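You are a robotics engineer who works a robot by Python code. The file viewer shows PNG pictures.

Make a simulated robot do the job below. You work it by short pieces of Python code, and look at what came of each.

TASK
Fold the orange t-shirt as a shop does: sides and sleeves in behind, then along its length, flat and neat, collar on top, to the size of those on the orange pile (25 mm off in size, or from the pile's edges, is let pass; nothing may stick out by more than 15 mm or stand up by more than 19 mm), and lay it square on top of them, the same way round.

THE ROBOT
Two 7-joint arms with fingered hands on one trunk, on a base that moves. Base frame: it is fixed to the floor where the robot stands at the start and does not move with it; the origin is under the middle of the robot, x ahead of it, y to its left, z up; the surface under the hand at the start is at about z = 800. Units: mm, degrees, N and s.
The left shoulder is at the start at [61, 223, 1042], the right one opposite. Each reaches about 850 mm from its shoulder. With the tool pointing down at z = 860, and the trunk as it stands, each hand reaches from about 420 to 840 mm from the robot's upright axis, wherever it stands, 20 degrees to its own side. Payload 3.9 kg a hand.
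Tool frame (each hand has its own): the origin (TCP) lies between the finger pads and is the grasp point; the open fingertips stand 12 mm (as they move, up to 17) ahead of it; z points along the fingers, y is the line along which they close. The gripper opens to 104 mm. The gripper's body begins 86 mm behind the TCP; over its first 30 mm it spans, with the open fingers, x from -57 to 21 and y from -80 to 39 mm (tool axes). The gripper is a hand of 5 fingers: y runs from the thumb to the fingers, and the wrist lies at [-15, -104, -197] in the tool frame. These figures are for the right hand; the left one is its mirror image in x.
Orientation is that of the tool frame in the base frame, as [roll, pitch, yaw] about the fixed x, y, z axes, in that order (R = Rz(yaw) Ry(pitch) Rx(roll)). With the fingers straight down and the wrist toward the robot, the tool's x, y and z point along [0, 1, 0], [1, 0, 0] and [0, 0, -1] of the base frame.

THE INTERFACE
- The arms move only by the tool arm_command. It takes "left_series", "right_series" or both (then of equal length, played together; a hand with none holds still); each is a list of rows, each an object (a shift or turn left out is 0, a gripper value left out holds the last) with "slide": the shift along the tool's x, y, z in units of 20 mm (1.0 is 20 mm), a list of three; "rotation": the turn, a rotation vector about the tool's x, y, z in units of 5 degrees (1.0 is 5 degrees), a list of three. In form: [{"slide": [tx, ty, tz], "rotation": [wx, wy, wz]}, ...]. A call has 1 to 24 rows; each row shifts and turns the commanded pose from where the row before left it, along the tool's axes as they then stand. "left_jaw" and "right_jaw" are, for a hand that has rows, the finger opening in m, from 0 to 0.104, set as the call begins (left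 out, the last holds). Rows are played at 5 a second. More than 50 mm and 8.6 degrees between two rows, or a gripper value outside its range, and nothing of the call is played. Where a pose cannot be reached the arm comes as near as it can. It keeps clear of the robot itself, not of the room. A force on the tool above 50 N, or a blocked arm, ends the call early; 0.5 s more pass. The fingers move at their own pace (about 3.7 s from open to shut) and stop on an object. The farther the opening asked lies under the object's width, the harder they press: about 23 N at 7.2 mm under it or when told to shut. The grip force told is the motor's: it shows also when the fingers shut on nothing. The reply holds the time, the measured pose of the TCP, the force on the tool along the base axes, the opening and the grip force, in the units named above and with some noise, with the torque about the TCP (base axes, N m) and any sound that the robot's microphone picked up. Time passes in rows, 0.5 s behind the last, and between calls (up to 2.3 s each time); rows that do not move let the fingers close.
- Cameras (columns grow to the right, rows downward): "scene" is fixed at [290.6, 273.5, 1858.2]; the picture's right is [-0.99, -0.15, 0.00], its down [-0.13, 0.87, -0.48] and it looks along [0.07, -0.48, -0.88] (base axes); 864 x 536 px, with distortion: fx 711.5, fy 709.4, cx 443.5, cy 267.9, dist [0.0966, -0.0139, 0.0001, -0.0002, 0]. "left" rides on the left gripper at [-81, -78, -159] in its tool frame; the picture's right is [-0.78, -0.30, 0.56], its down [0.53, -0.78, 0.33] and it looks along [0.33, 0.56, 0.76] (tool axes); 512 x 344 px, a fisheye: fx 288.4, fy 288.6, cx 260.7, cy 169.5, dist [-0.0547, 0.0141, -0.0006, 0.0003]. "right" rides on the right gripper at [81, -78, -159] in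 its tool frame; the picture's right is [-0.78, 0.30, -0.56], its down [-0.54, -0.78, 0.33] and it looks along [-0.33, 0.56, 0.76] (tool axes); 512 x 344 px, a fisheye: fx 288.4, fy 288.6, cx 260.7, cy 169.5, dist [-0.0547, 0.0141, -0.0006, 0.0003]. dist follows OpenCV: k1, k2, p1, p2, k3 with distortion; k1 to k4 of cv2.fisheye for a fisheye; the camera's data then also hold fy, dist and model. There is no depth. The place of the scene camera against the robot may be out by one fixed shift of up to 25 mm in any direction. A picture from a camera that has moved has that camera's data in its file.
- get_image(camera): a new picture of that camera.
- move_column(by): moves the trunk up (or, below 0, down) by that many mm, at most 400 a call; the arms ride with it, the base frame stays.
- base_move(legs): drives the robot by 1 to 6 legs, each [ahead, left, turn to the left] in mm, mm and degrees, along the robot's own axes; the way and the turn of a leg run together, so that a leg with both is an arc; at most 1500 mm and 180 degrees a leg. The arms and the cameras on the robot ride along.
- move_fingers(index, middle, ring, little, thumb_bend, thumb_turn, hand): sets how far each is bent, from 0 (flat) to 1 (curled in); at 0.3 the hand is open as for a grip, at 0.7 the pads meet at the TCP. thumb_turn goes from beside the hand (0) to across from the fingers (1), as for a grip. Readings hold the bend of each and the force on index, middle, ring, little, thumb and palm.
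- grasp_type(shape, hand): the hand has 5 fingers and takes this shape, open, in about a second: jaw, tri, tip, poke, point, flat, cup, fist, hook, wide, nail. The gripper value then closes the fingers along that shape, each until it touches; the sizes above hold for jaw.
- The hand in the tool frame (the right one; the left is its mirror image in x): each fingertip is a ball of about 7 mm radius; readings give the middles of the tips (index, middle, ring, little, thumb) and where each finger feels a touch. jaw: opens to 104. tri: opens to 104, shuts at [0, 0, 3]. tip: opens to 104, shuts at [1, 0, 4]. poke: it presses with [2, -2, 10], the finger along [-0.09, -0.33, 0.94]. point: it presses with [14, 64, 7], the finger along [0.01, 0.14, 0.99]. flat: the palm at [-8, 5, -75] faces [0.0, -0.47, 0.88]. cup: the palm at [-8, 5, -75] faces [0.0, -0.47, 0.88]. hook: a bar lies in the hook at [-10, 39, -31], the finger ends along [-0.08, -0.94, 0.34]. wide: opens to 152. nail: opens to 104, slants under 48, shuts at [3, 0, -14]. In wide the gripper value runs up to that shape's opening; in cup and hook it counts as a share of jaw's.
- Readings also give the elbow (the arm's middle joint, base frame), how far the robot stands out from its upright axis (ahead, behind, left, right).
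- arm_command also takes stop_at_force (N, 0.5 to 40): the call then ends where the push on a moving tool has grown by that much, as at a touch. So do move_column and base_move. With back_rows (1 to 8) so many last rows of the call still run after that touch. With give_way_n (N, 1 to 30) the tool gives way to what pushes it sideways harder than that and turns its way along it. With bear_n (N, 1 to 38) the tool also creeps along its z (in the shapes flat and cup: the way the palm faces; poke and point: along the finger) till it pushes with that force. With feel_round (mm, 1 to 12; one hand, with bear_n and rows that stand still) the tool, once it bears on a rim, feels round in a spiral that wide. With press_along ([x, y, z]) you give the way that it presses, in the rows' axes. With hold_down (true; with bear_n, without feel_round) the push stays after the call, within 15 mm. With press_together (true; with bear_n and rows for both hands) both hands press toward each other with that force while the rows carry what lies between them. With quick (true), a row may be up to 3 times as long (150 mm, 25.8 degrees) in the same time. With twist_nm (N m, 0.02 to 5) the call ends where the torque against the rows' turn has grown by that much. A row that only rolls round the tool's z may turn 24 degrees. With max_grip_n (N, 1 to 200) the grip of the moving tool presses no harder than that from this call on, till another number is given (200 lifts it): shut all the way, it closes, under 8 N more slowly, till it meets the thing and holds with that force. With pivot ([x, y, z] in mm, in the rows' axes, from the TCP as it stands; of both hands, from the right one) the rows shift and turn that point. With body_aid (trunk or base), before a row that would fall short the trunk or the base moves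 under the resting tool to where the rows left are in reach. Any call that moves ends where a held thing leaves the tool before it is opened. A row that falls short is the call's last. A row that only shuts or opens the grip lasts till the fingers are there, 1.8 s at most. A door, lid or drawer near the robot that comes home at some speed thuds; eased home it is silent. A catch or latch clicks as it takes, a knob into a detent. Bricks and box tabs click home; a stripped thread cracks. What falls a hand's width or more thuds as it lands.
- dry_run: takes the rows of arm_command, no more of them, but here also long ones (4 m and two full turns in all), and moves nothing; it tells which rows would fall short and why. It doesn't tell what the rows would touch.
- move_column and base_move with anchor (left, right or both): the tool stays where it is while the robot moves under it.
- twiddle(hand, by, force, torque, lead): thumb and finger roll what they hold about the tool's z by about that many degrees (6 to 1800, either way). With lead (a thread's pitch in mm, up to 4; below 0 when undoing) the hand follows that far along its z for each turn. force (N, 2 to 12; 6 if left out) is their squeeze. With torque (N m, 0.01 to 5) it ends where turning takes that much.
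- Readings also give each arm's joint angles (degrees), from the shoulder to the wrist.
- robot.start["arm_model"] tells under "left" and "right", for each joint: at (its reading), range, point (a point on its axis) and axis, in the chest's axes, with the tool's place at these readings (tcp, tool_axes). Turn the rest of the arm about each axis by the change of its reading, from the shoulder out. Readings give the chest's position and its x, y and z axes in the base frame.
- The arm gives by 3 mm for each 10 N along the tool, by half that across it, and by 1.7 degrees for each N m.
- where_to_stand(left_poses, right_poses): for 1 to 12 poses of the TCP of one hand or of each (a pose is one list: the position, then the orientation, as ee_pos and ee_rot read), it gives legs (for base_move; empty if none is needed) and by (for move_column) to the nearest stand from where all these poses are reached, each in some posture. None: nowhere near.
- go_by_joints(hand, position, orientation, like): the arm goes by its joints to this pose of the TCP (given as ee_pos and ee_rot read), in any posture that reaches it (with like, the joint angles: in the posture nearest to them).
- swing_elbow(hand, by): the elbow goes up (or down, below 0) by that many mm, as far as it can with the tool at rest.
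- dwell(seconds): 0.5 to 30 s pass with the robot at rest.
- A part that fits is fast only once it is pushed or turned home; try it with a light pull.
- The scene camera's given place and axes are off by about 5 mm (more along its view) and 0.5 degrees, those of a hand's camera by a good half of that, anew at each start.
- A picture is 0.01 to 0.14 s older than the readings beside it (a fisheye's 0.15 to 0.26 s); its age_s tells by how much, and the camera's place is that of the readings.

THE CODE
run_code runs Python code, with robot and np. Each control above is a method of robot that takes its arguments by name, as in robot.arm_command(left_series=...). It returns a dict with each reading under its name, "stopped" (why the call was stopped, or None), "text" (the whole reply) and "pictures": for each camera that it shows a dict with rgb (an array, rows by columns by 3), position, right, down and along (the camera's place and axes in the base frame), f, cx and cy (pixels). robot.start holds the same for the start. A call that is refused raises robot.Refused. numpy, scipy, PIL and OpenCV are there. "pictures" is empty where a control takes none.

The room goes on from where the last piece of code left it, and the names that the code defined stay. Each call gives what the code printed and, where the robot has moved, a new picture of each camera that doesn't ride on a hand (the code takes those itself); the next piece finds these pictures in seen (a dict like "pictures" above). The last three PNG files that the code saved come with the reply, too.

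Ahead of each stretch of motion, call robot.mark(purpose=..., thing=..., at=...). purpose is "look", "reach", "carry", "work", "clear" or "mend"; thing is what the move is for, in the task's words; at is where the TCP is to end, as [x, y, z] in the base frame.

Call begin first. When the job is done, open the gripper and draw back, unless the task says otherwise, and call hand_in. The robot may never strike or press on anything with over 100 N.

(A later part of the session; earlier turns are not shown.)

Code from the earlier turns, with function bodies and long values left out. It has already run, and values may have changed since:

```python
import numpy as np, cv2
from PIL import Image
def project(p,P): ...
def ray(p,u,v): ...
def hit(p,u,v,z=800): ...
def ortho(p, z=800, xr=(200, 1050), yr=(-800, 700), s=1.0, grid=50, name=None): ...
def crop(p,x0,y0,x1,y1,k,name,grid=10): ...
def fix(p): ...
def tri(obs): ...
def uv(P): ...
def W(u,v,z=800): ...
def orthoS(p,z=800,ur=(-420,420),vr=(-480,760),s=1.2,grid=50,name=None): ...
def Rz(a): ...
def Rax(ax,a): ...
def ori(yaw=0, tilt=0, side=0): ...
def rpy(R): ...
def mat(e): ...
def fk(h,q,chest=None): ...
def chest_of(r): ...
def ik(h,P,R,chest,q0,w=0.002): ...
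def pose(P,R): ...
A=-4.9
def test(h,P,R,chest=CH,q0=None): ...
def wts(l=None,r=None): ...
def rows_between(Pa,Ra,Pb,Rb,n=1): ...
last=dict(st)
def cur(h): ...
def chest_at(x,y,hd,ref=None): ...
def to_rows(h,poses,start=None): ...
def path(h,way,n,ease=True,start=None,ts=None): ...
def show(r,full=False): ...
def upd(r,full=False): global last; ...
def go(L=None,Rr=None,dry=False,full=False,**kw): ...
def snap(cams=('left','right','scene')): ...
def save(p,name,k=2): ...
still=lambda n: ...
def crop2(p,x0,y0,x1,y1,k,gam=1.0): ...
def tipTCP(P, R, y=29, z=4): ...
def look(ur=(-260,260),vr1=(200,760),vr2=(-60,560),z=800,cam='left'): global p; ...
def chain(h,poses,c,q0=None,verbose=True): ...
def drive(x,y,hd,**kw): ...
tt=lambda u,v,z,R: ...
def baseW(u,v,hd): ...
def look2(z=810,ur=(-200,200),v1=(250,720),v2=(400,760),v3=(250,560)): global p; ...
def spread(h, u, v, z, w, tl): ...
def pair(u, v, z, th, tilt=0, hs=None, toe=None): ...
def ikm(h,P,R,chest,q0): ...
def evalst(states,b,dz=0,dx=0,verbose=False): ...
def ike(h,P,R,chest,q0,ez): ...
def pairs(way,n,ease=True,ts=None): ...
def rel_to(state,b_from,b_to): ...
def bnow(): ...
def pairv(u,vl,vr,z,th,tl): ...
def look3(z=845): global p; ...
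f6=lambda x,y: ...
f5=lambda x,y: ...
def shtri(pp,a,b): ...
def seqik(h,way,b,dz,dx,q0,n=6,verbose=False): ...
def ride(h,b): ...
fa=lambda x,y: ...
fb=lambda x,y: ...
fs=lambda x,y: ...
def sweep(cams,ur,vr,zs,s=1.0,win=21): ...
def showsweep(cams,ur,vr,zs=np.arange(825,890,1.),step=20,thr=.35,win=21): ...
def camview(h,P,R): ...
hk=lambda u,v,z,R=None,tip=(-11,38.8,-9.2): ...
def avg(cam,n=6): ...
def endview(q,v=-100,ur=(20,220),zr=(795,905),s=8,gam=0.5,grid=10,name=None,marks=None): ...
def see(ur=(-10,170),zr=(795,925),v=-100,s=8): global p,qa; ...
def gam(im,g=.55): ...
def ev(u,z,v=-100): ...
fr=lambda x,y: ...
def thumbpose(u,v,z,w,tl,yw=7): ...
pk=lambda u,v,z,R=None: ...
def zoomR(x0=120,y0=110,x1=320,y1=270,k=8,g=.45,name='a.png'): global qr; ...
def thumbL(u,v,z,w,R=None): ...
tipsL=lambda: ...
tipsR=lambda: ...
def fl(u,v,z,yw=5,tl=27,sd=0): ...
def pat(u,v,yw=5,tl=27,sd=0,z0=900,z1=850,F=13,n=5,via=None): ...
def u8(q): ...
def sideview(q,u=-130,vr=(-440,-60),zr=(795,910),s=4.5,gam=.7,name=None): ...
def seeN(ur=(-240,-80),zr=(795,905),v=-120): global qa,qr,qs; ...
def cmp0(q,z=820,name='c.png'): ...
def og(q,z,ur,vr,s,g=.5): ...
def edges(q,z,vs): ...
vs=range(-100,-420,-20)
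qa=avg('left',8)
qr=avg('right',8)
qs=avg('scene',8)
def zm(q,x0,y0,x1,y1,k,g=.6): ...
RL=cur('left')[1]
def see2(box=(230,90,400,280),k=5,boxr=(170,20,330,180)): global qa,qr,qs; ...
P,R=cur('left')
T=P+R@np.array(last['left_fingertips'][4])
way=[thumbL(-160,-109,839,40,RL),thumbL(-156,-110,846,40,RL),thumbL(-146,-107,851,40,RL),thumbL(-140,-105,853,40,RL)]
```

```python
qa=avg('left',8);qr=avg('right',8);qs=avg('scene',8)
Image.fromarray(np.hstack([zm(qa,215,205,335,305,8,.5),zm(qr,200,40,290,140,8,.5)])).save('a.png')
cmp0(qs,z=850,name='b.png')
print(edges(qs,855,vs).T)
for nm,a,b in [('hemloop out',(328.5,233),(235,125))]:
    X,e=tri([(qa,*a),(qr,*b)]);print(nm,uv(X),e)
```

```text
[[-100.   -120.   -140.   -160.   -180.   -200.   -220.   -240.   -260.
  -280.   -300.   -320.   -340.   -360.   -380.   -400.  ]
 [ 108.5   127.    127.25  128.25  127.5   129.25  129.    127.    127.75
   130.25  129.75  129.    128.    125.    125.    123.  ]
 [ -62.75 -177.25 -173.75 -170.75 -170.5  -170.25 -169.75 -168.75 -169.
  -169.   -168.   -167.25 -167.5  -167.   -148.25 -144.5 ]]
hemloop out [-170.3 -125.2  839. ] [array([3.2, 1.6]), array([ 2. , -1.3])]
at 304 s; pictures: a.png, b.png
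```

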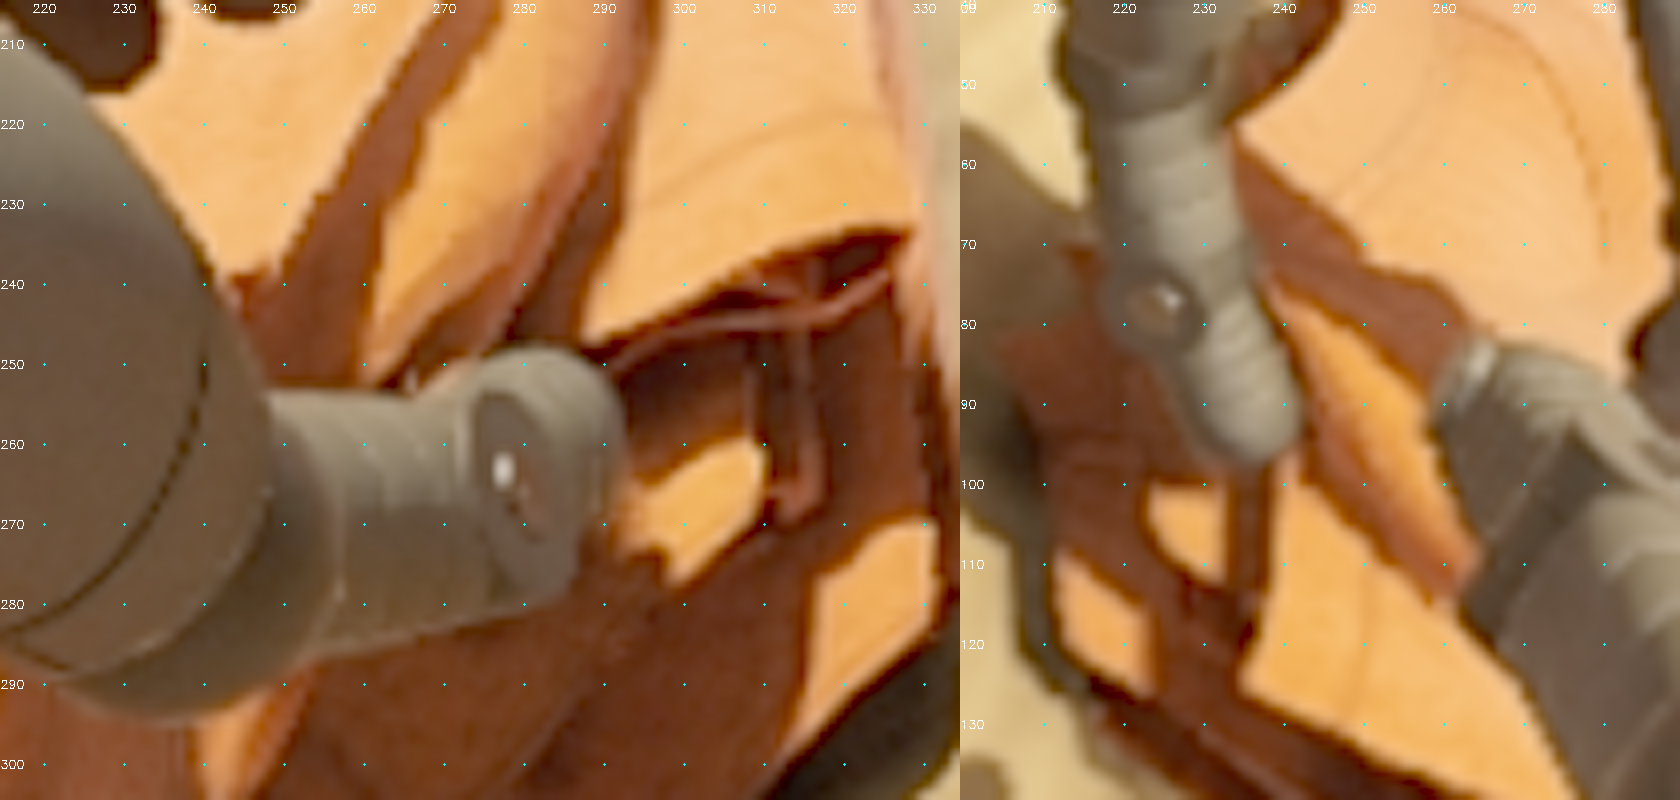

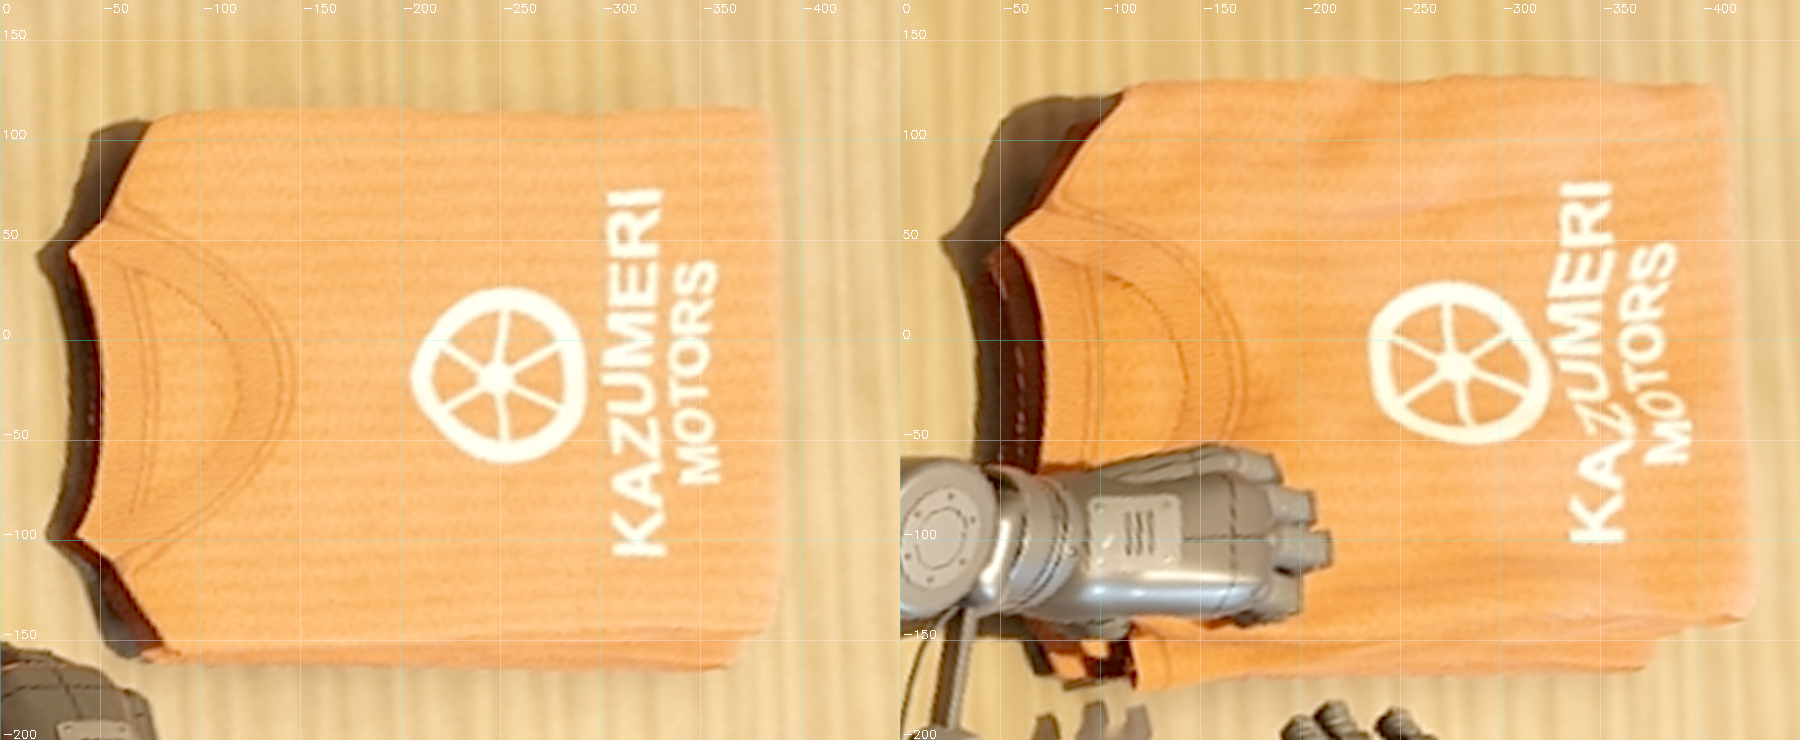

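```python
R2=ori(A-48,27)
way=[thumbL(-139,-106,852,40,R2)]
go(L=path('left',way,8),dry=True)
P,R=way[0];print(uv(P),[uv(P+R@np.array(t)) for t in last['left_fingertips']])
chain('left',[way[0],(W(-100,-128,925),ori(A-55,32))],chest_of(last))
# heights of the top half near there
Z,Q=showsweep([u8(qa),u8(qr)],(-180,-60),(-240,-110),step=10,thr=.25,win=15)
```

```text
every row is in reach
left fingertips at the last pose, as now bent (base frame): [[528.0, -494.0, 876.0], [542.0, -484.0, 876.0], [554.0, -473.0, 879.0], [564.0, -460.0, 892.0], [503.0, -451.0, 852.0]]
[-123.5 -123.2  867.2] [array([-110.7, -146.4,  875.8]), array([ -98.4, -134.7,  875.8]), array([ -87. , -122.8,  879.1]), array([ -77.8, -109.4,  891.9]), array([-139.7, -106. ,  852.1])]
    l [-123.5 -123.2  867.2] [ 60.  29. -57.  94.  33. -44.  28.] 0.0 [315. -38. 934.]
    l [-100. -128.  925.] [ 66.  30. -56.  89.  50. -38.  13.] 0.0 [330. -38. 962.]
     -120 -130 -140 -150 -160 -170 -180 -190 -200 -210 -220 -230
 -70   47   51   51   80   81   61   60   41   83   61   41   37
 -80   25   89   30   81   30   80   50   40    .    .   42   41
 -90   69   62   33   41   52   51   62   42   34   70   42   59
-100    .    .    .   41   53    .   69   60   64   63   61   58
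-110   55   42   36   36   82    .   56   69   64   54   44   75
-120   50   44   44   61   34   27   25   64   40   76   75   78
-130   63   72   67   38   38   29   25   79   78   77   76   78
-140   66   76   83   44   41   86   84   79   79    .    .   88
-150   66   80   85   85   86   86    .   74   25    .    .   44
-160   53    .    .   35   39   86   25   77   44    .   25   25
-170   50   38   38   38   42   42   86    .    .    .   27   58
at 304 s; pictures: scene
```

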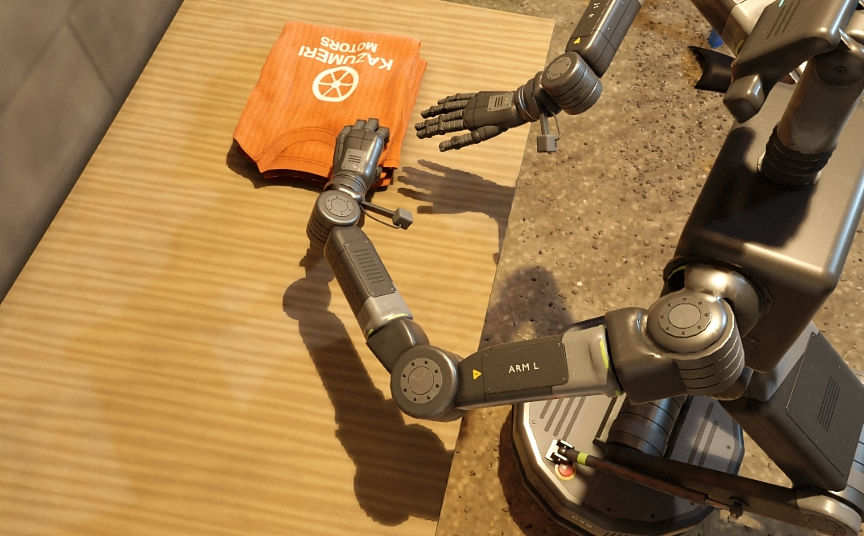

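```python
pp=[thumbL(-140+1*s,-105-1*s,853-1*s,40,ori(A-88+40*s,38-11*s)) for s in (0.5-0.5*np.cos(np.pi*np.arange(1,11)/10))]
go(L=pp)
print(tipsL())
see2(box=(190,140,370,330))
```

```text
t 306.9 stopped None base [-79.2, -284.0, -20.2]
left uvz [-123.3 -122.8  867.2] rot [153.2, 0.2, 36.7] F [-0.9, 0.0, 0.3] w 40.3 grip 0.2 ff [0.2, 0.1, 0.0, 0.0, 0.0, 0.0] q [120.1, 16.0, -146.7, 94.6, 163.8, 26.4, -32.1]
right uvz [-301.3 -158.2  887.2] rot [169.8, 0.1, 88.7] F [0.6, 0.0, -0.4] w 96.1 grip 0.0 ff [0.1, 0.0, 0.0, 0.0, 0.0, 0.1] q [105.8, 36.6, -107.7, 127.1, 39.8, -66.3, 87.5]
[array([-110.6, -146. ,  875.8]), array([ -98.2, -134.4,  875.7]), array([ -86.7, -122.7,  879. ]), array([ -77.4, -109.3,  891.7]), array([-139.4, -105.4,  852.2])]
at 307 s; pictures: scene, a.png, b.png
```

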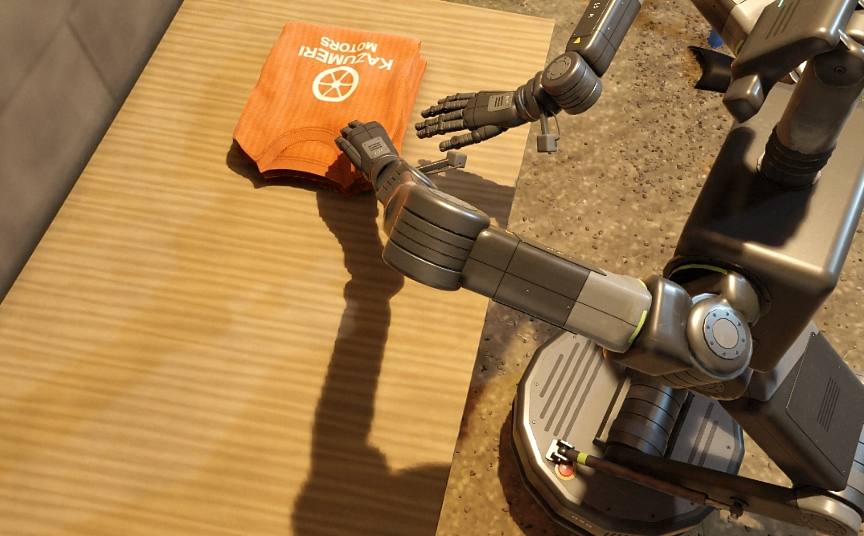

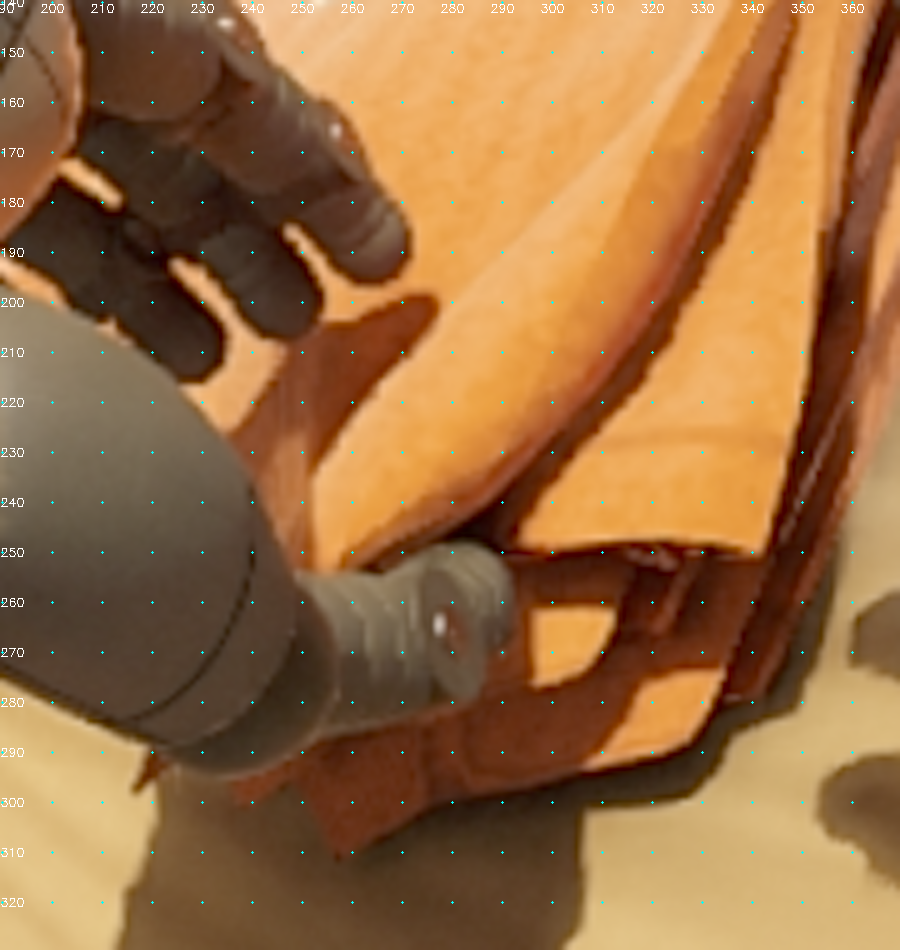

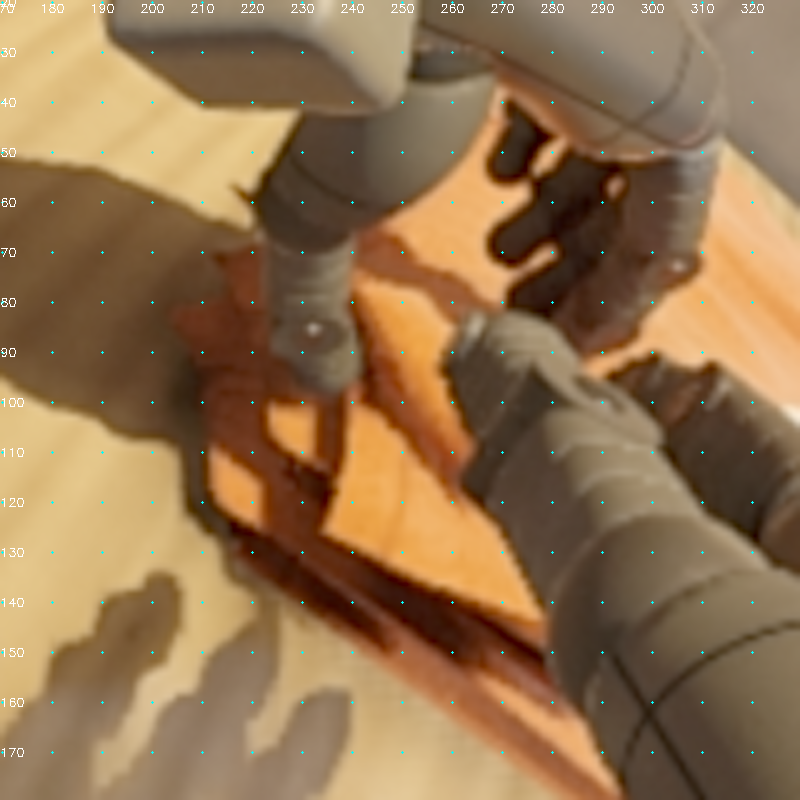

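```python
P,R=cur('left')
go(L=path('left',[(W(-121,-123,865),R)],9,ease=False),left_jaw=0.0,max_grip_n=14)
print(tipsL())
see2(box=(190,140,370,330))
```

```text
t 310.9 stopped None base [-79.2, -284.0, -20.2]
left uvz [-121.1 -122.6  865.2] rot [153.2, 0.2, 36.8] F [-0.8, 0.0, 0.8] w 0.0 grip 14.2 ff [0.0, 0.0, 0.1, 0.0, 0.0, 0.0] q [119.6, 16.1, -146.5, 93.9, 163.4, 26.2, -32.0]
right uvz [-301.3 -158.2  887.2] rot [169.8, 0.1, 88.7] F [0.5, 0.0, -0.6] w 96.1 grip 0.1 ff [0.0, 0.1, 0.0, 0.0, 0.1, 0.0] q [105.8, 36.6, -107.7, 127.1, 39.8, -66.3, 87.5]
[array([-122.4, -132.4,  863.1]), array([-108.4, -120. ,  863. ]), array([ -99.8, -104.3,  864.1]), array([-90.8, -91. , 877.3]), array([-127.3, -116.6,  855.8])]
at 311 s; pictures: scene, a.png, b.png
```

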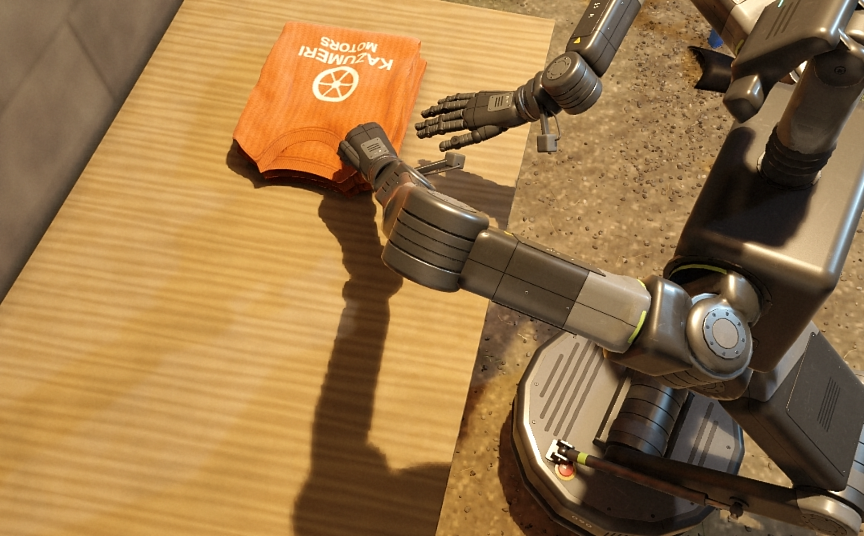

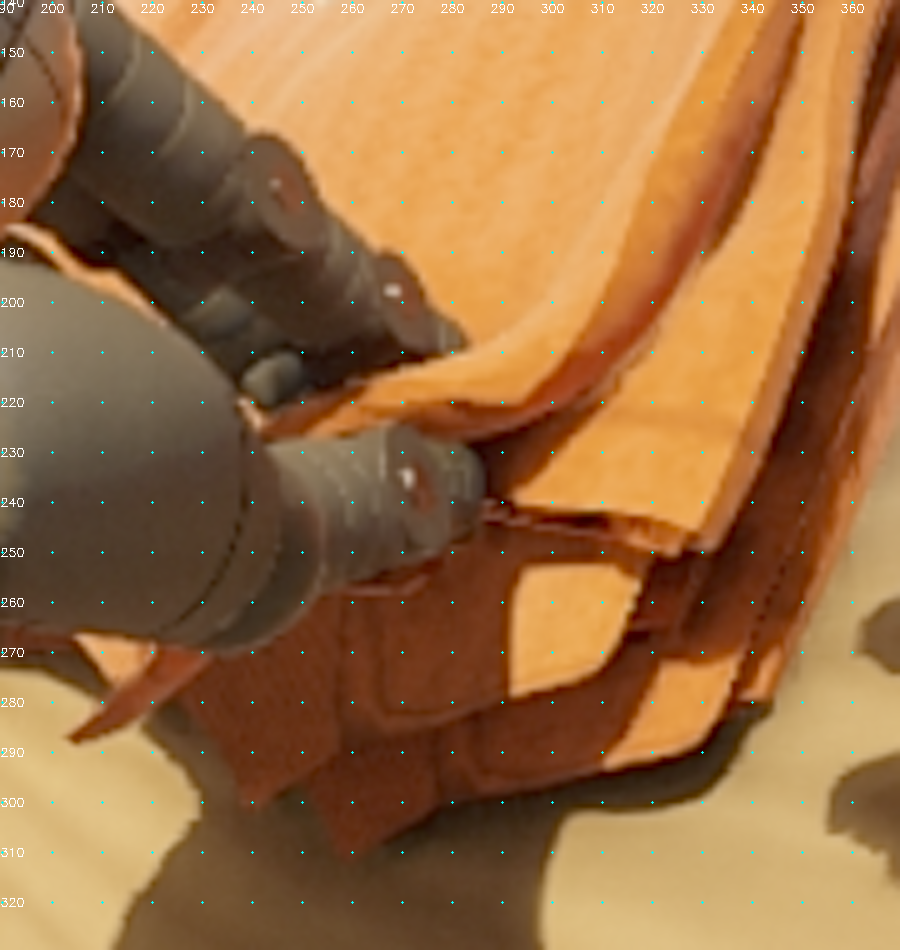

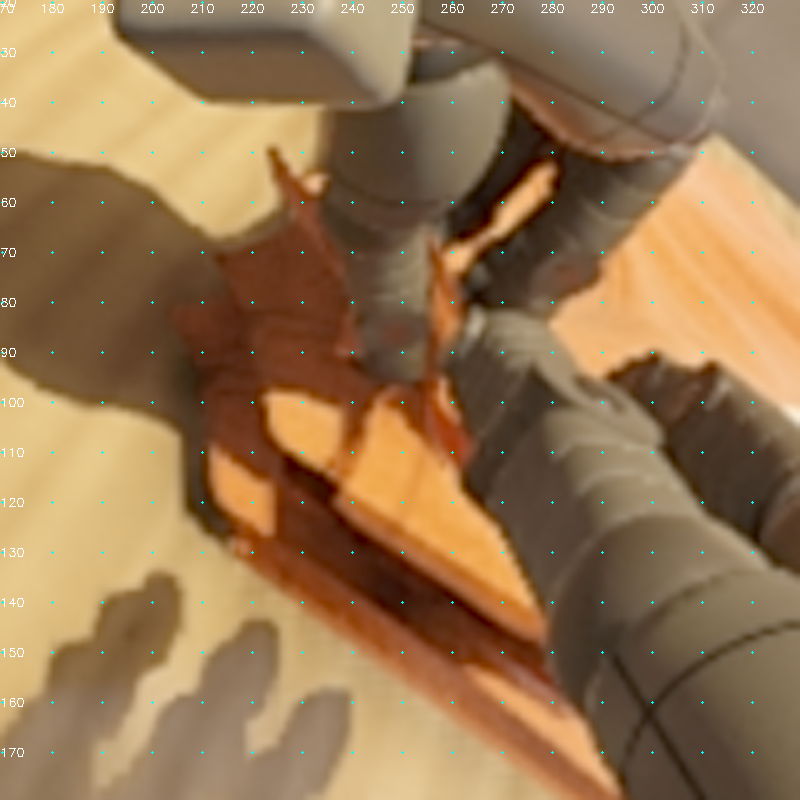

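```python
qa=avg('left',10);qr=avg('right',10);qs=avg('scene',8)
Image.fromarray(np.hstack([zm(qa,230,185,360,295,8,.5),zm(qr,205,40,305,150,8,.5)])).save('a.png')
for nm,a,b in [('hem top',(330,245),(239,118)),('hem out',(332,249),(237,122)),('pile top corner',(323,270),(226,117)),('pile low corner',(340,283),(215,128))]:
    X,e=tri([(qa,*a),(qr,*b)]);print(nm,uv(X),e)
print(uv(qa['position']),uv(qr['position']))
Image.fromarray(og(qs,845,(-200,160),(-430,-20),3.5,.7)).save('b.png')
```

```text
hem top [-160.5 -125.4  840.6] [array([0.6, 2.4]), array([ 1.5, -0.1])]
hem out [-153.  -128.   828.5] [array([0.4, 2. ]), array([ 1.2, -0.1])]
pile top corner [-144.5 -115.5  817.2] [array([0.1, 1.4]), array([0.9, 0. ])]
pile low corner [-149.6 -114.3  797.5] [array([0. , 1.8]), array([1.1, 0.1])]
[-275.4  -70.3  973.6] [-411.4  -84.  1029.2]
at 311 s; pictures: a.png, b.png
```

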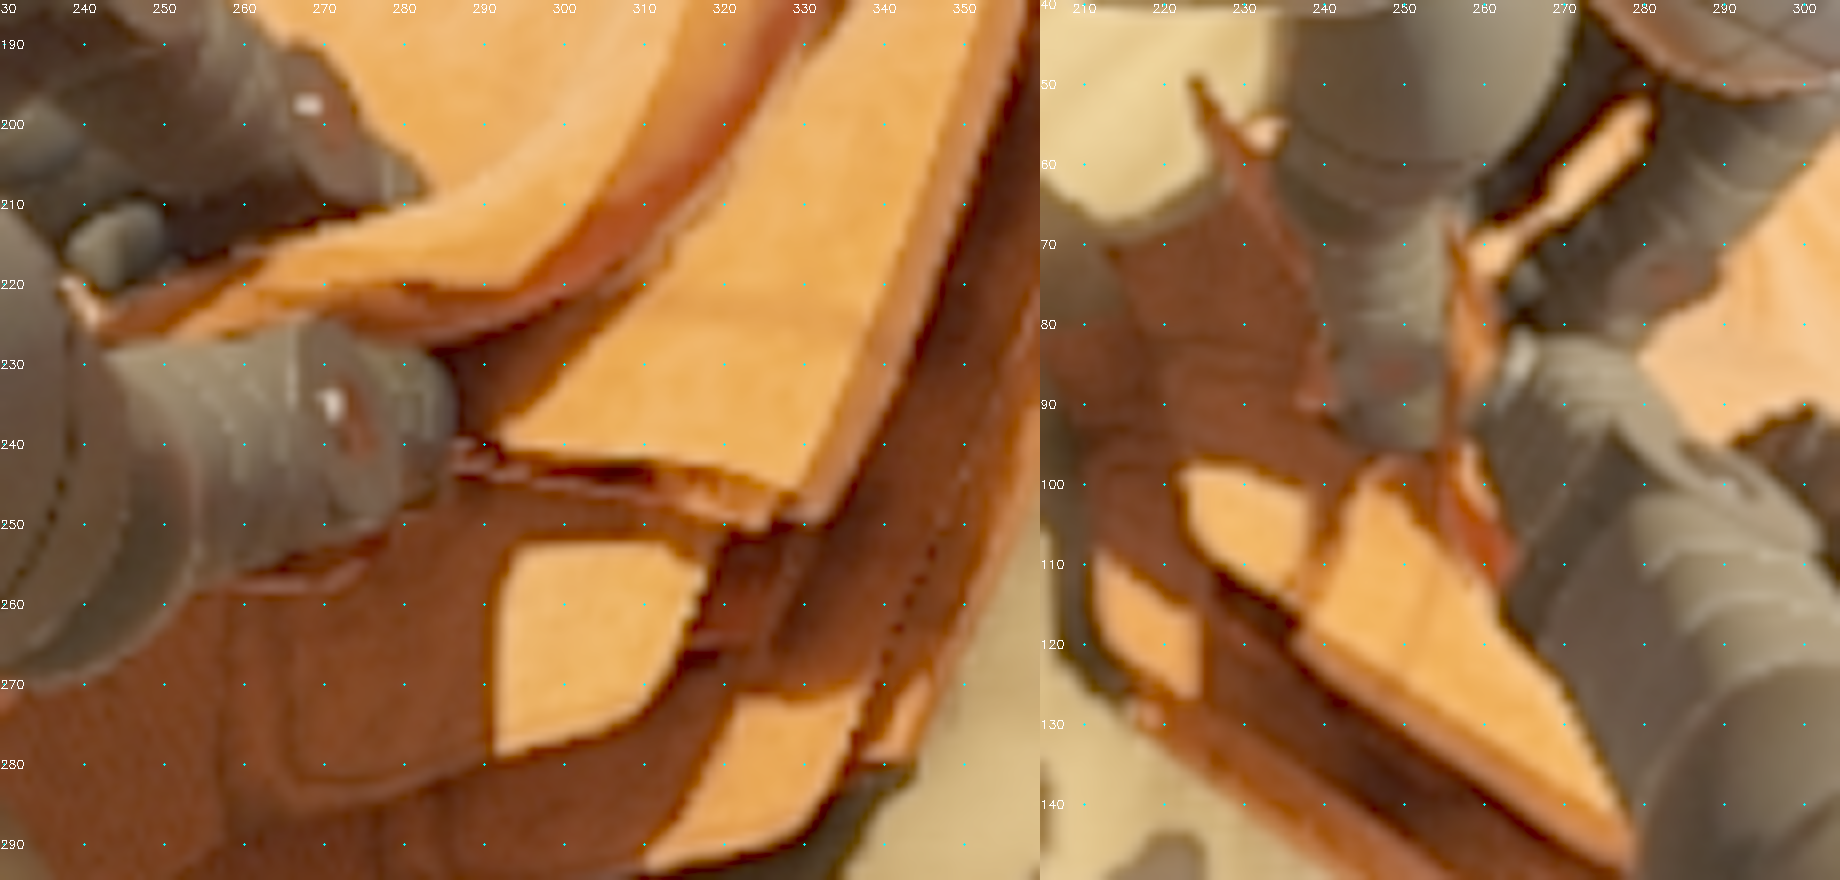

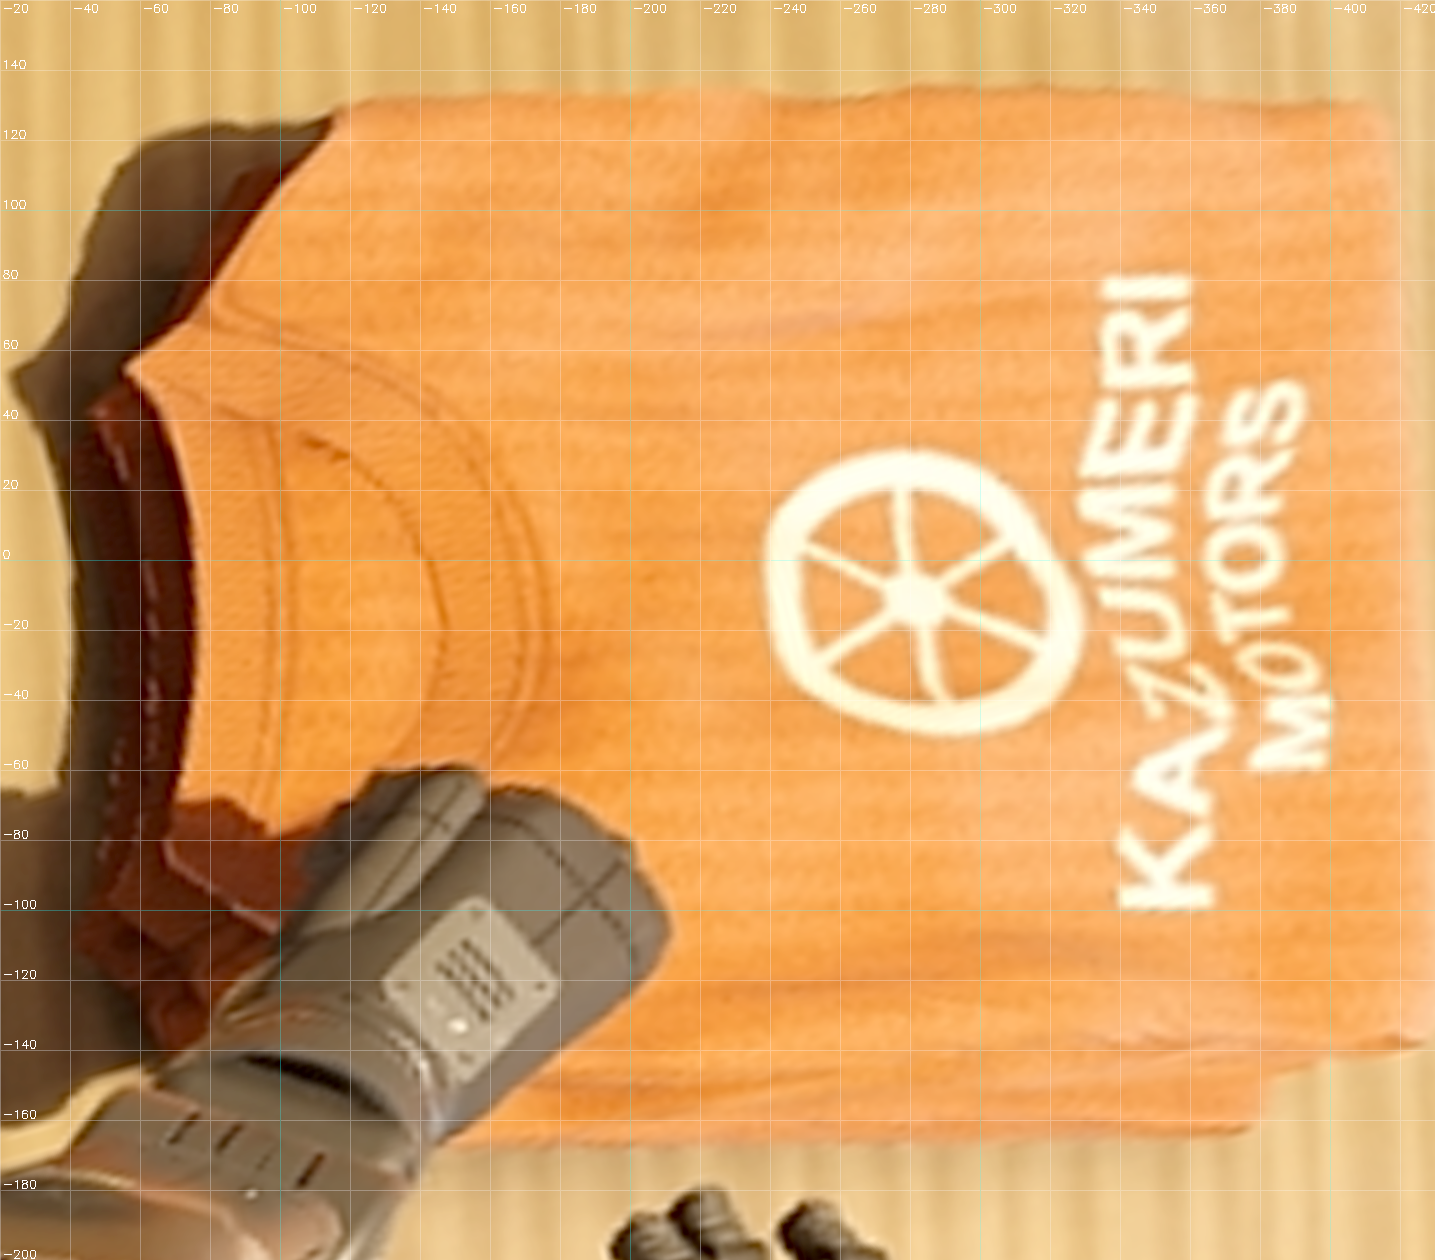

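```python
print(uv(hit(qa,332,249,843)),uv(hit(qa,330,245,847)),uv(hit(qa,352,195,843)),uv(hit(qr,237,122,843)),uv(hit(qa,316,255,836)),uv(hit(qa,327,258,824)))
qa_prev,qr_prev=qa,qr
P,R=cur('left')
robot.mark(purpose='work',thing='near side of the orange t-shirt (tuck it in)',at=[float(x) for x in W(-106,-123,866)])
go(L=path('left',[(W(-106,-123,866),R)],5,ease=False))
qa=avg('left',8);qr=avg('right',8)
Image.fromarray(np.hstack([zm(qa,230,185,380,295,7,.5),zm(qr,205,40,305,150,7,.5)])).save('a.png')
```

```text
[-164.2 -123.5  843. ] [-164.6 -124.2  847. ] [-159.6 -165.   843. ] [-173.1 -123.7  843. ] [-147.9 -119.8  836. ] [-147.6 -123.8  824. ]
t 312.3 stopped None base [-79.2, -284.0, -20.2]
left uvz [-105.9 -123.5  865.7] rot [153.2, 0.2, 36.7] F [-1.2, 0.0, 0.7] w 0.0 grip 14.0 ff [0.1, 0.0, 0.1, 0.0, 0.0, 0.0] q [118.3, 16.3, -145.6, 90.2, 162.0, 23.2, -31.4]
right uvz [-301.2 -158.2  887.2] rot [169.8, 0.1, 88.7] F [0.6, 0.0, -0.4] w 96.1 grip 0.0 ff [0.1, 0.1, 0.1, 0.0, 0.0, 0.0] q [105.8, 36.6, -107.7, 127.1, 39.8, -66.3, 87.5]
at 313 s; pictures: scene, a.png
```

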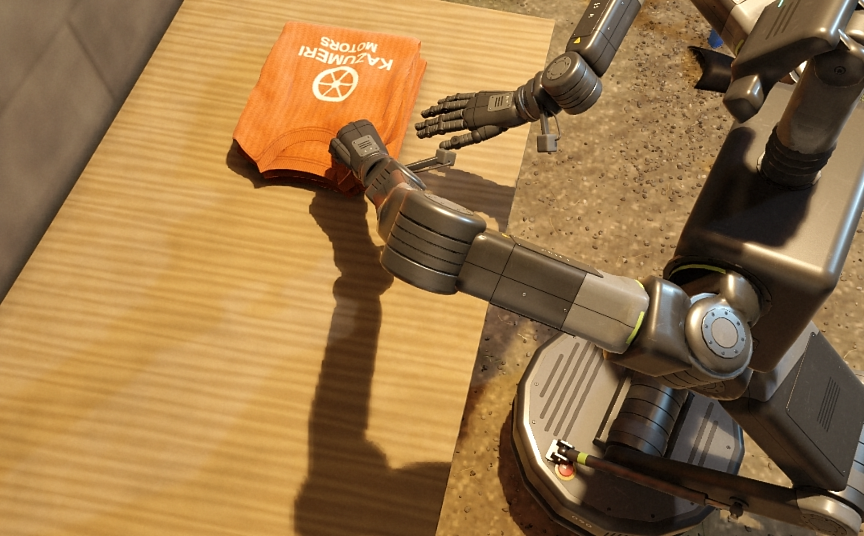

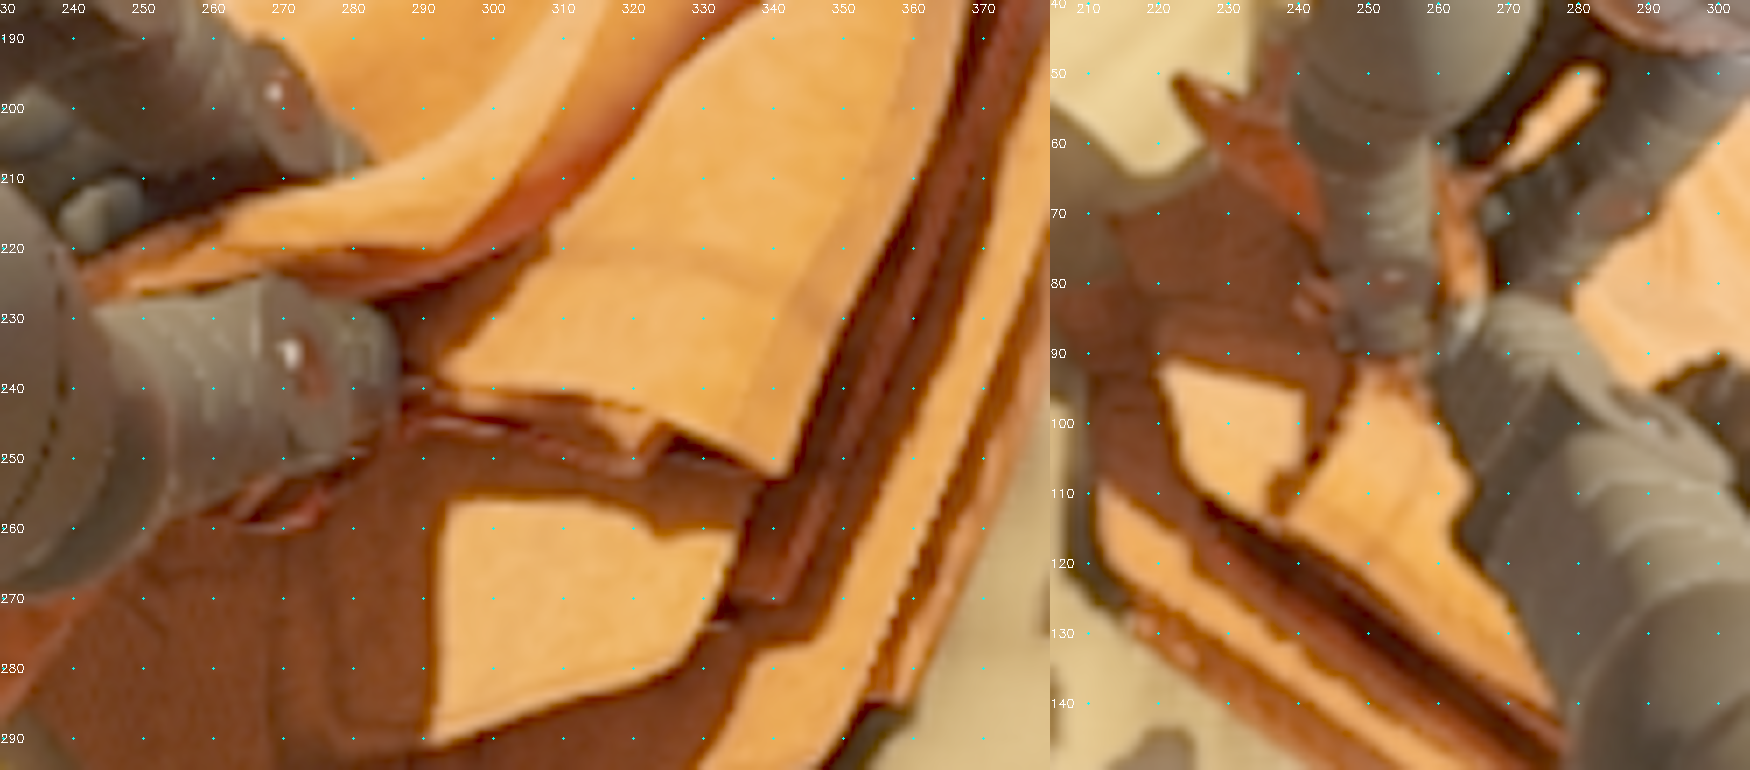

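```python
qs=avg('scene',8)
for z in (840,845,850): print(z,uv(hit(qa,342,252.5,z)),uv(hit(qr,238,114,z)),uv(hit(qa,364,200,z)))
print('pile',uv(hit(qa,335,262,836)),uv(hit(qa,342,268,824)))
print(tri([(qa,342,252.5),(qr,238,114)])[0] is None, uv(tri([(qa,342,252.5),(qr,238,114)])[0]))
Image.fromarray(og(qs,845,(-200,160),(-430,-20),3.5,.7)).save('b.png')
Image.fromarray(crop2(u8(qa),0,0,512,344,3,0.7)).save('a.png')
```

```text
840 [-154.7 -124.8  840. ] [-156.8 -121.   840. ] [-153.2 -164.7  840. ]
845 [-158.6 -122.8  845. ] [-163.6 -120.   845. ] [-157.2 -161.2  845. ]
850 [-162.6 -120.8  850. ] [-170.3 -119.   850. ] [-161.2 -157.7  850. ]
pile [-149.9 -119.2  836. ] [-148.1 -120.3  824. ]
False [-157.5 -122.3  841.9]
at 315 s; pictures: b.png, a.png
```

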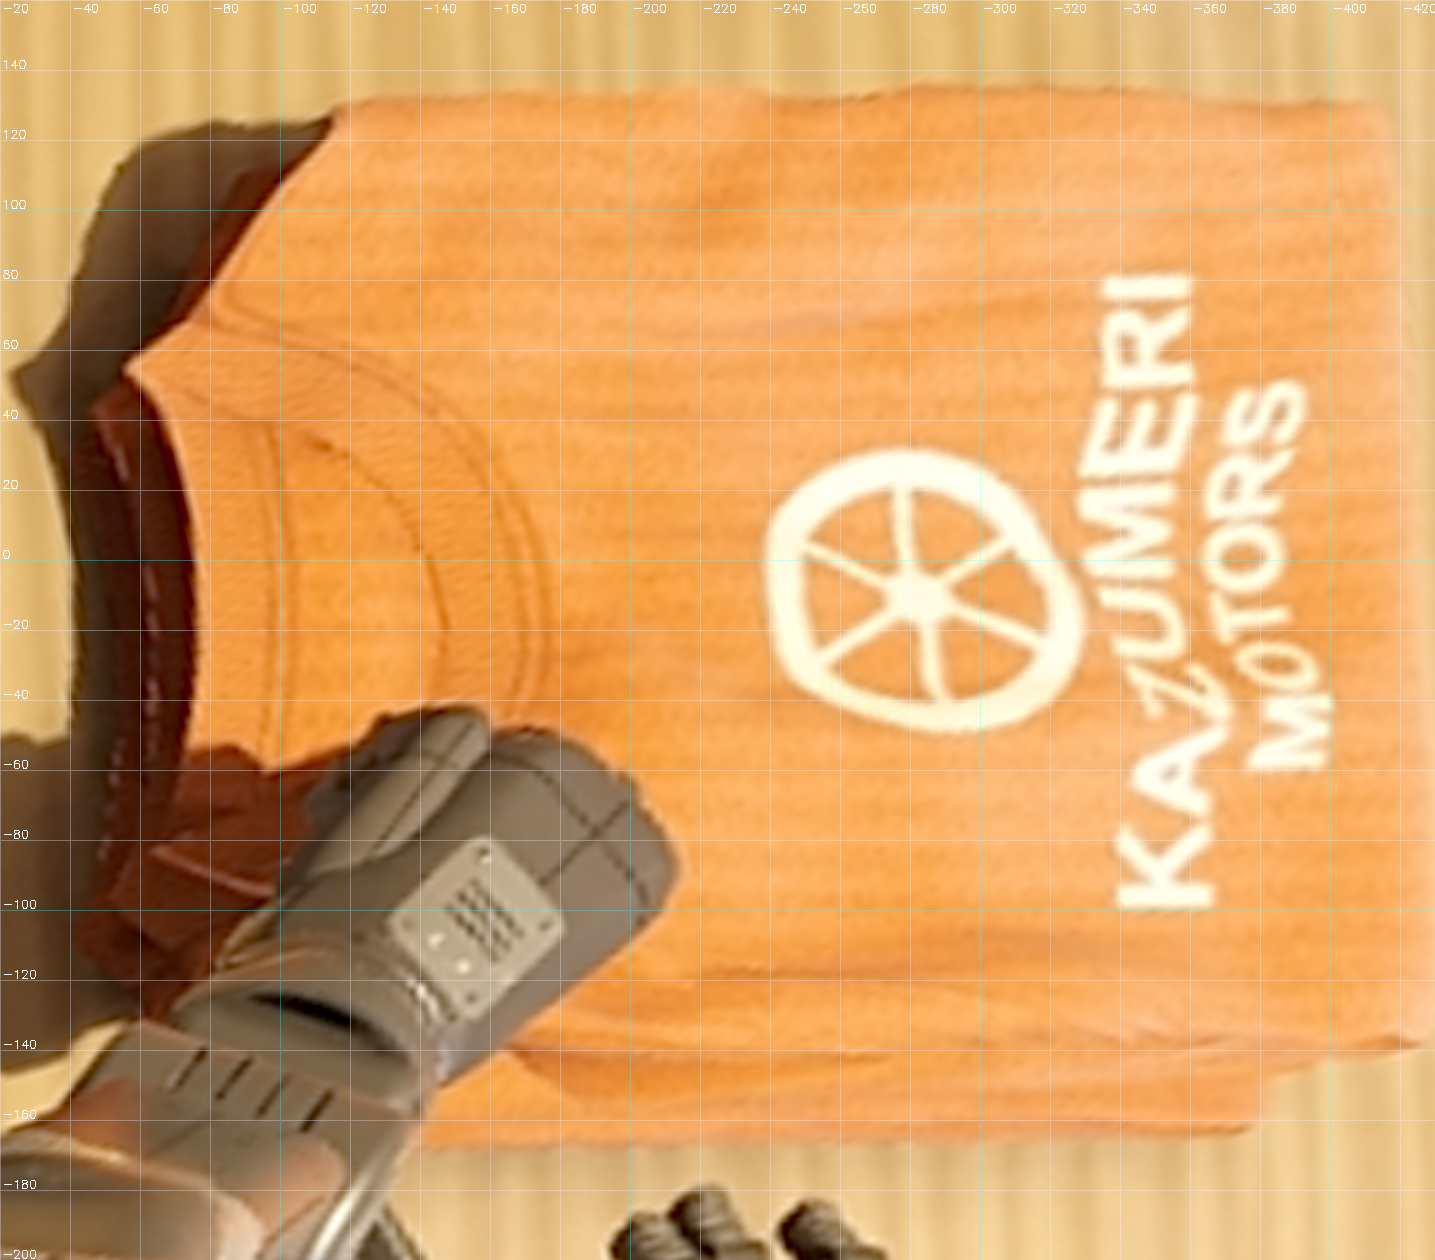

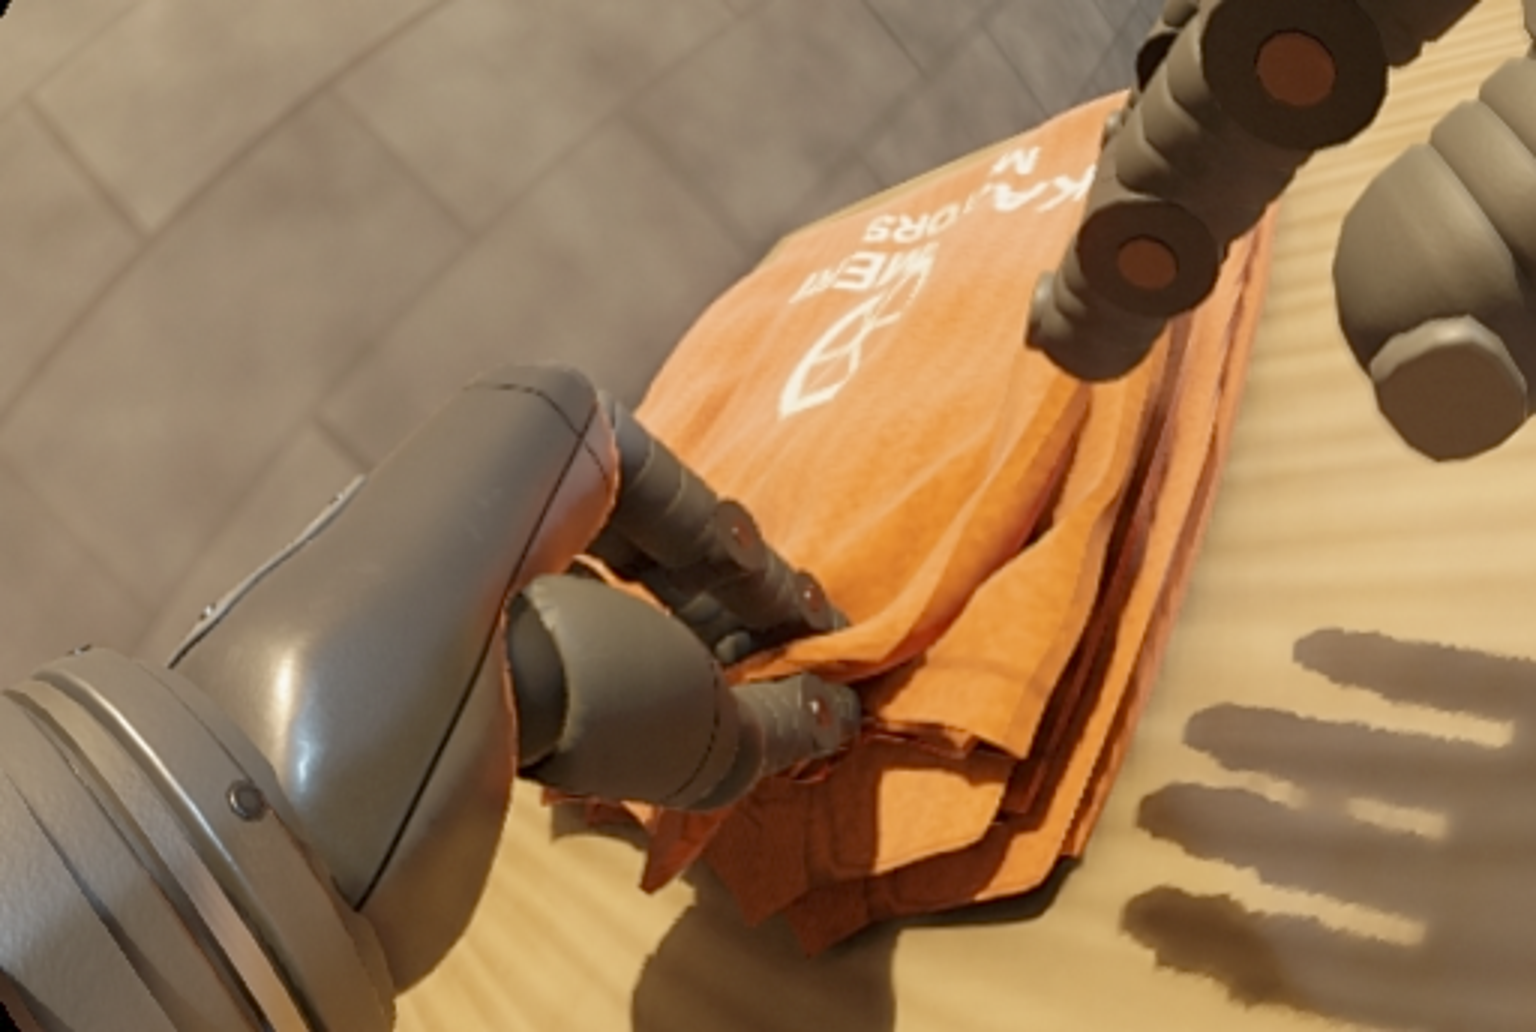

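```python
P,R=cur('left')
go(L=path('left',[(W(-94,-124,866),R),(W(-92,-125,878),R),(W(-94,-126,898),R)],9,ease=False))
qa=avg('left',8);qr=avg('right',8)
Image.fromarray(np.hstack([zm(qa,215,185,385,340,6,.5),zm(qr,195,10,320,165,6,.5)])).save('a.png')
```

```text
t 316.9 stopped None base [-79.2, -284.0, -20.2]
left uvz [ -94.3 -125.8  898.5] rot [153.2, 0.2, 36.8] F [-0.5, 0.1, 0.5] w 0.0 grip 13.8 ff [0.1, 0.0, 0.1, 0.0, 0.0, 0.0] q [122.0, 16.0, -145.8, 88.8, 163.2, 19.1, -30.3]
right uvz [-301.3 -158.2  887.3] rot [169.8, 0.1, 88.7] F [0.5, 0.0, -0.5] w 96.1 grip 0.1 ff [0.0, 0.0, 0.0, 0.1, 0.0, 0.0] q [105.8, 36.6, -107.7, 127.1, 39.8, -66.3, 87.5]
at 317 s; pictures: scene, a.png
```

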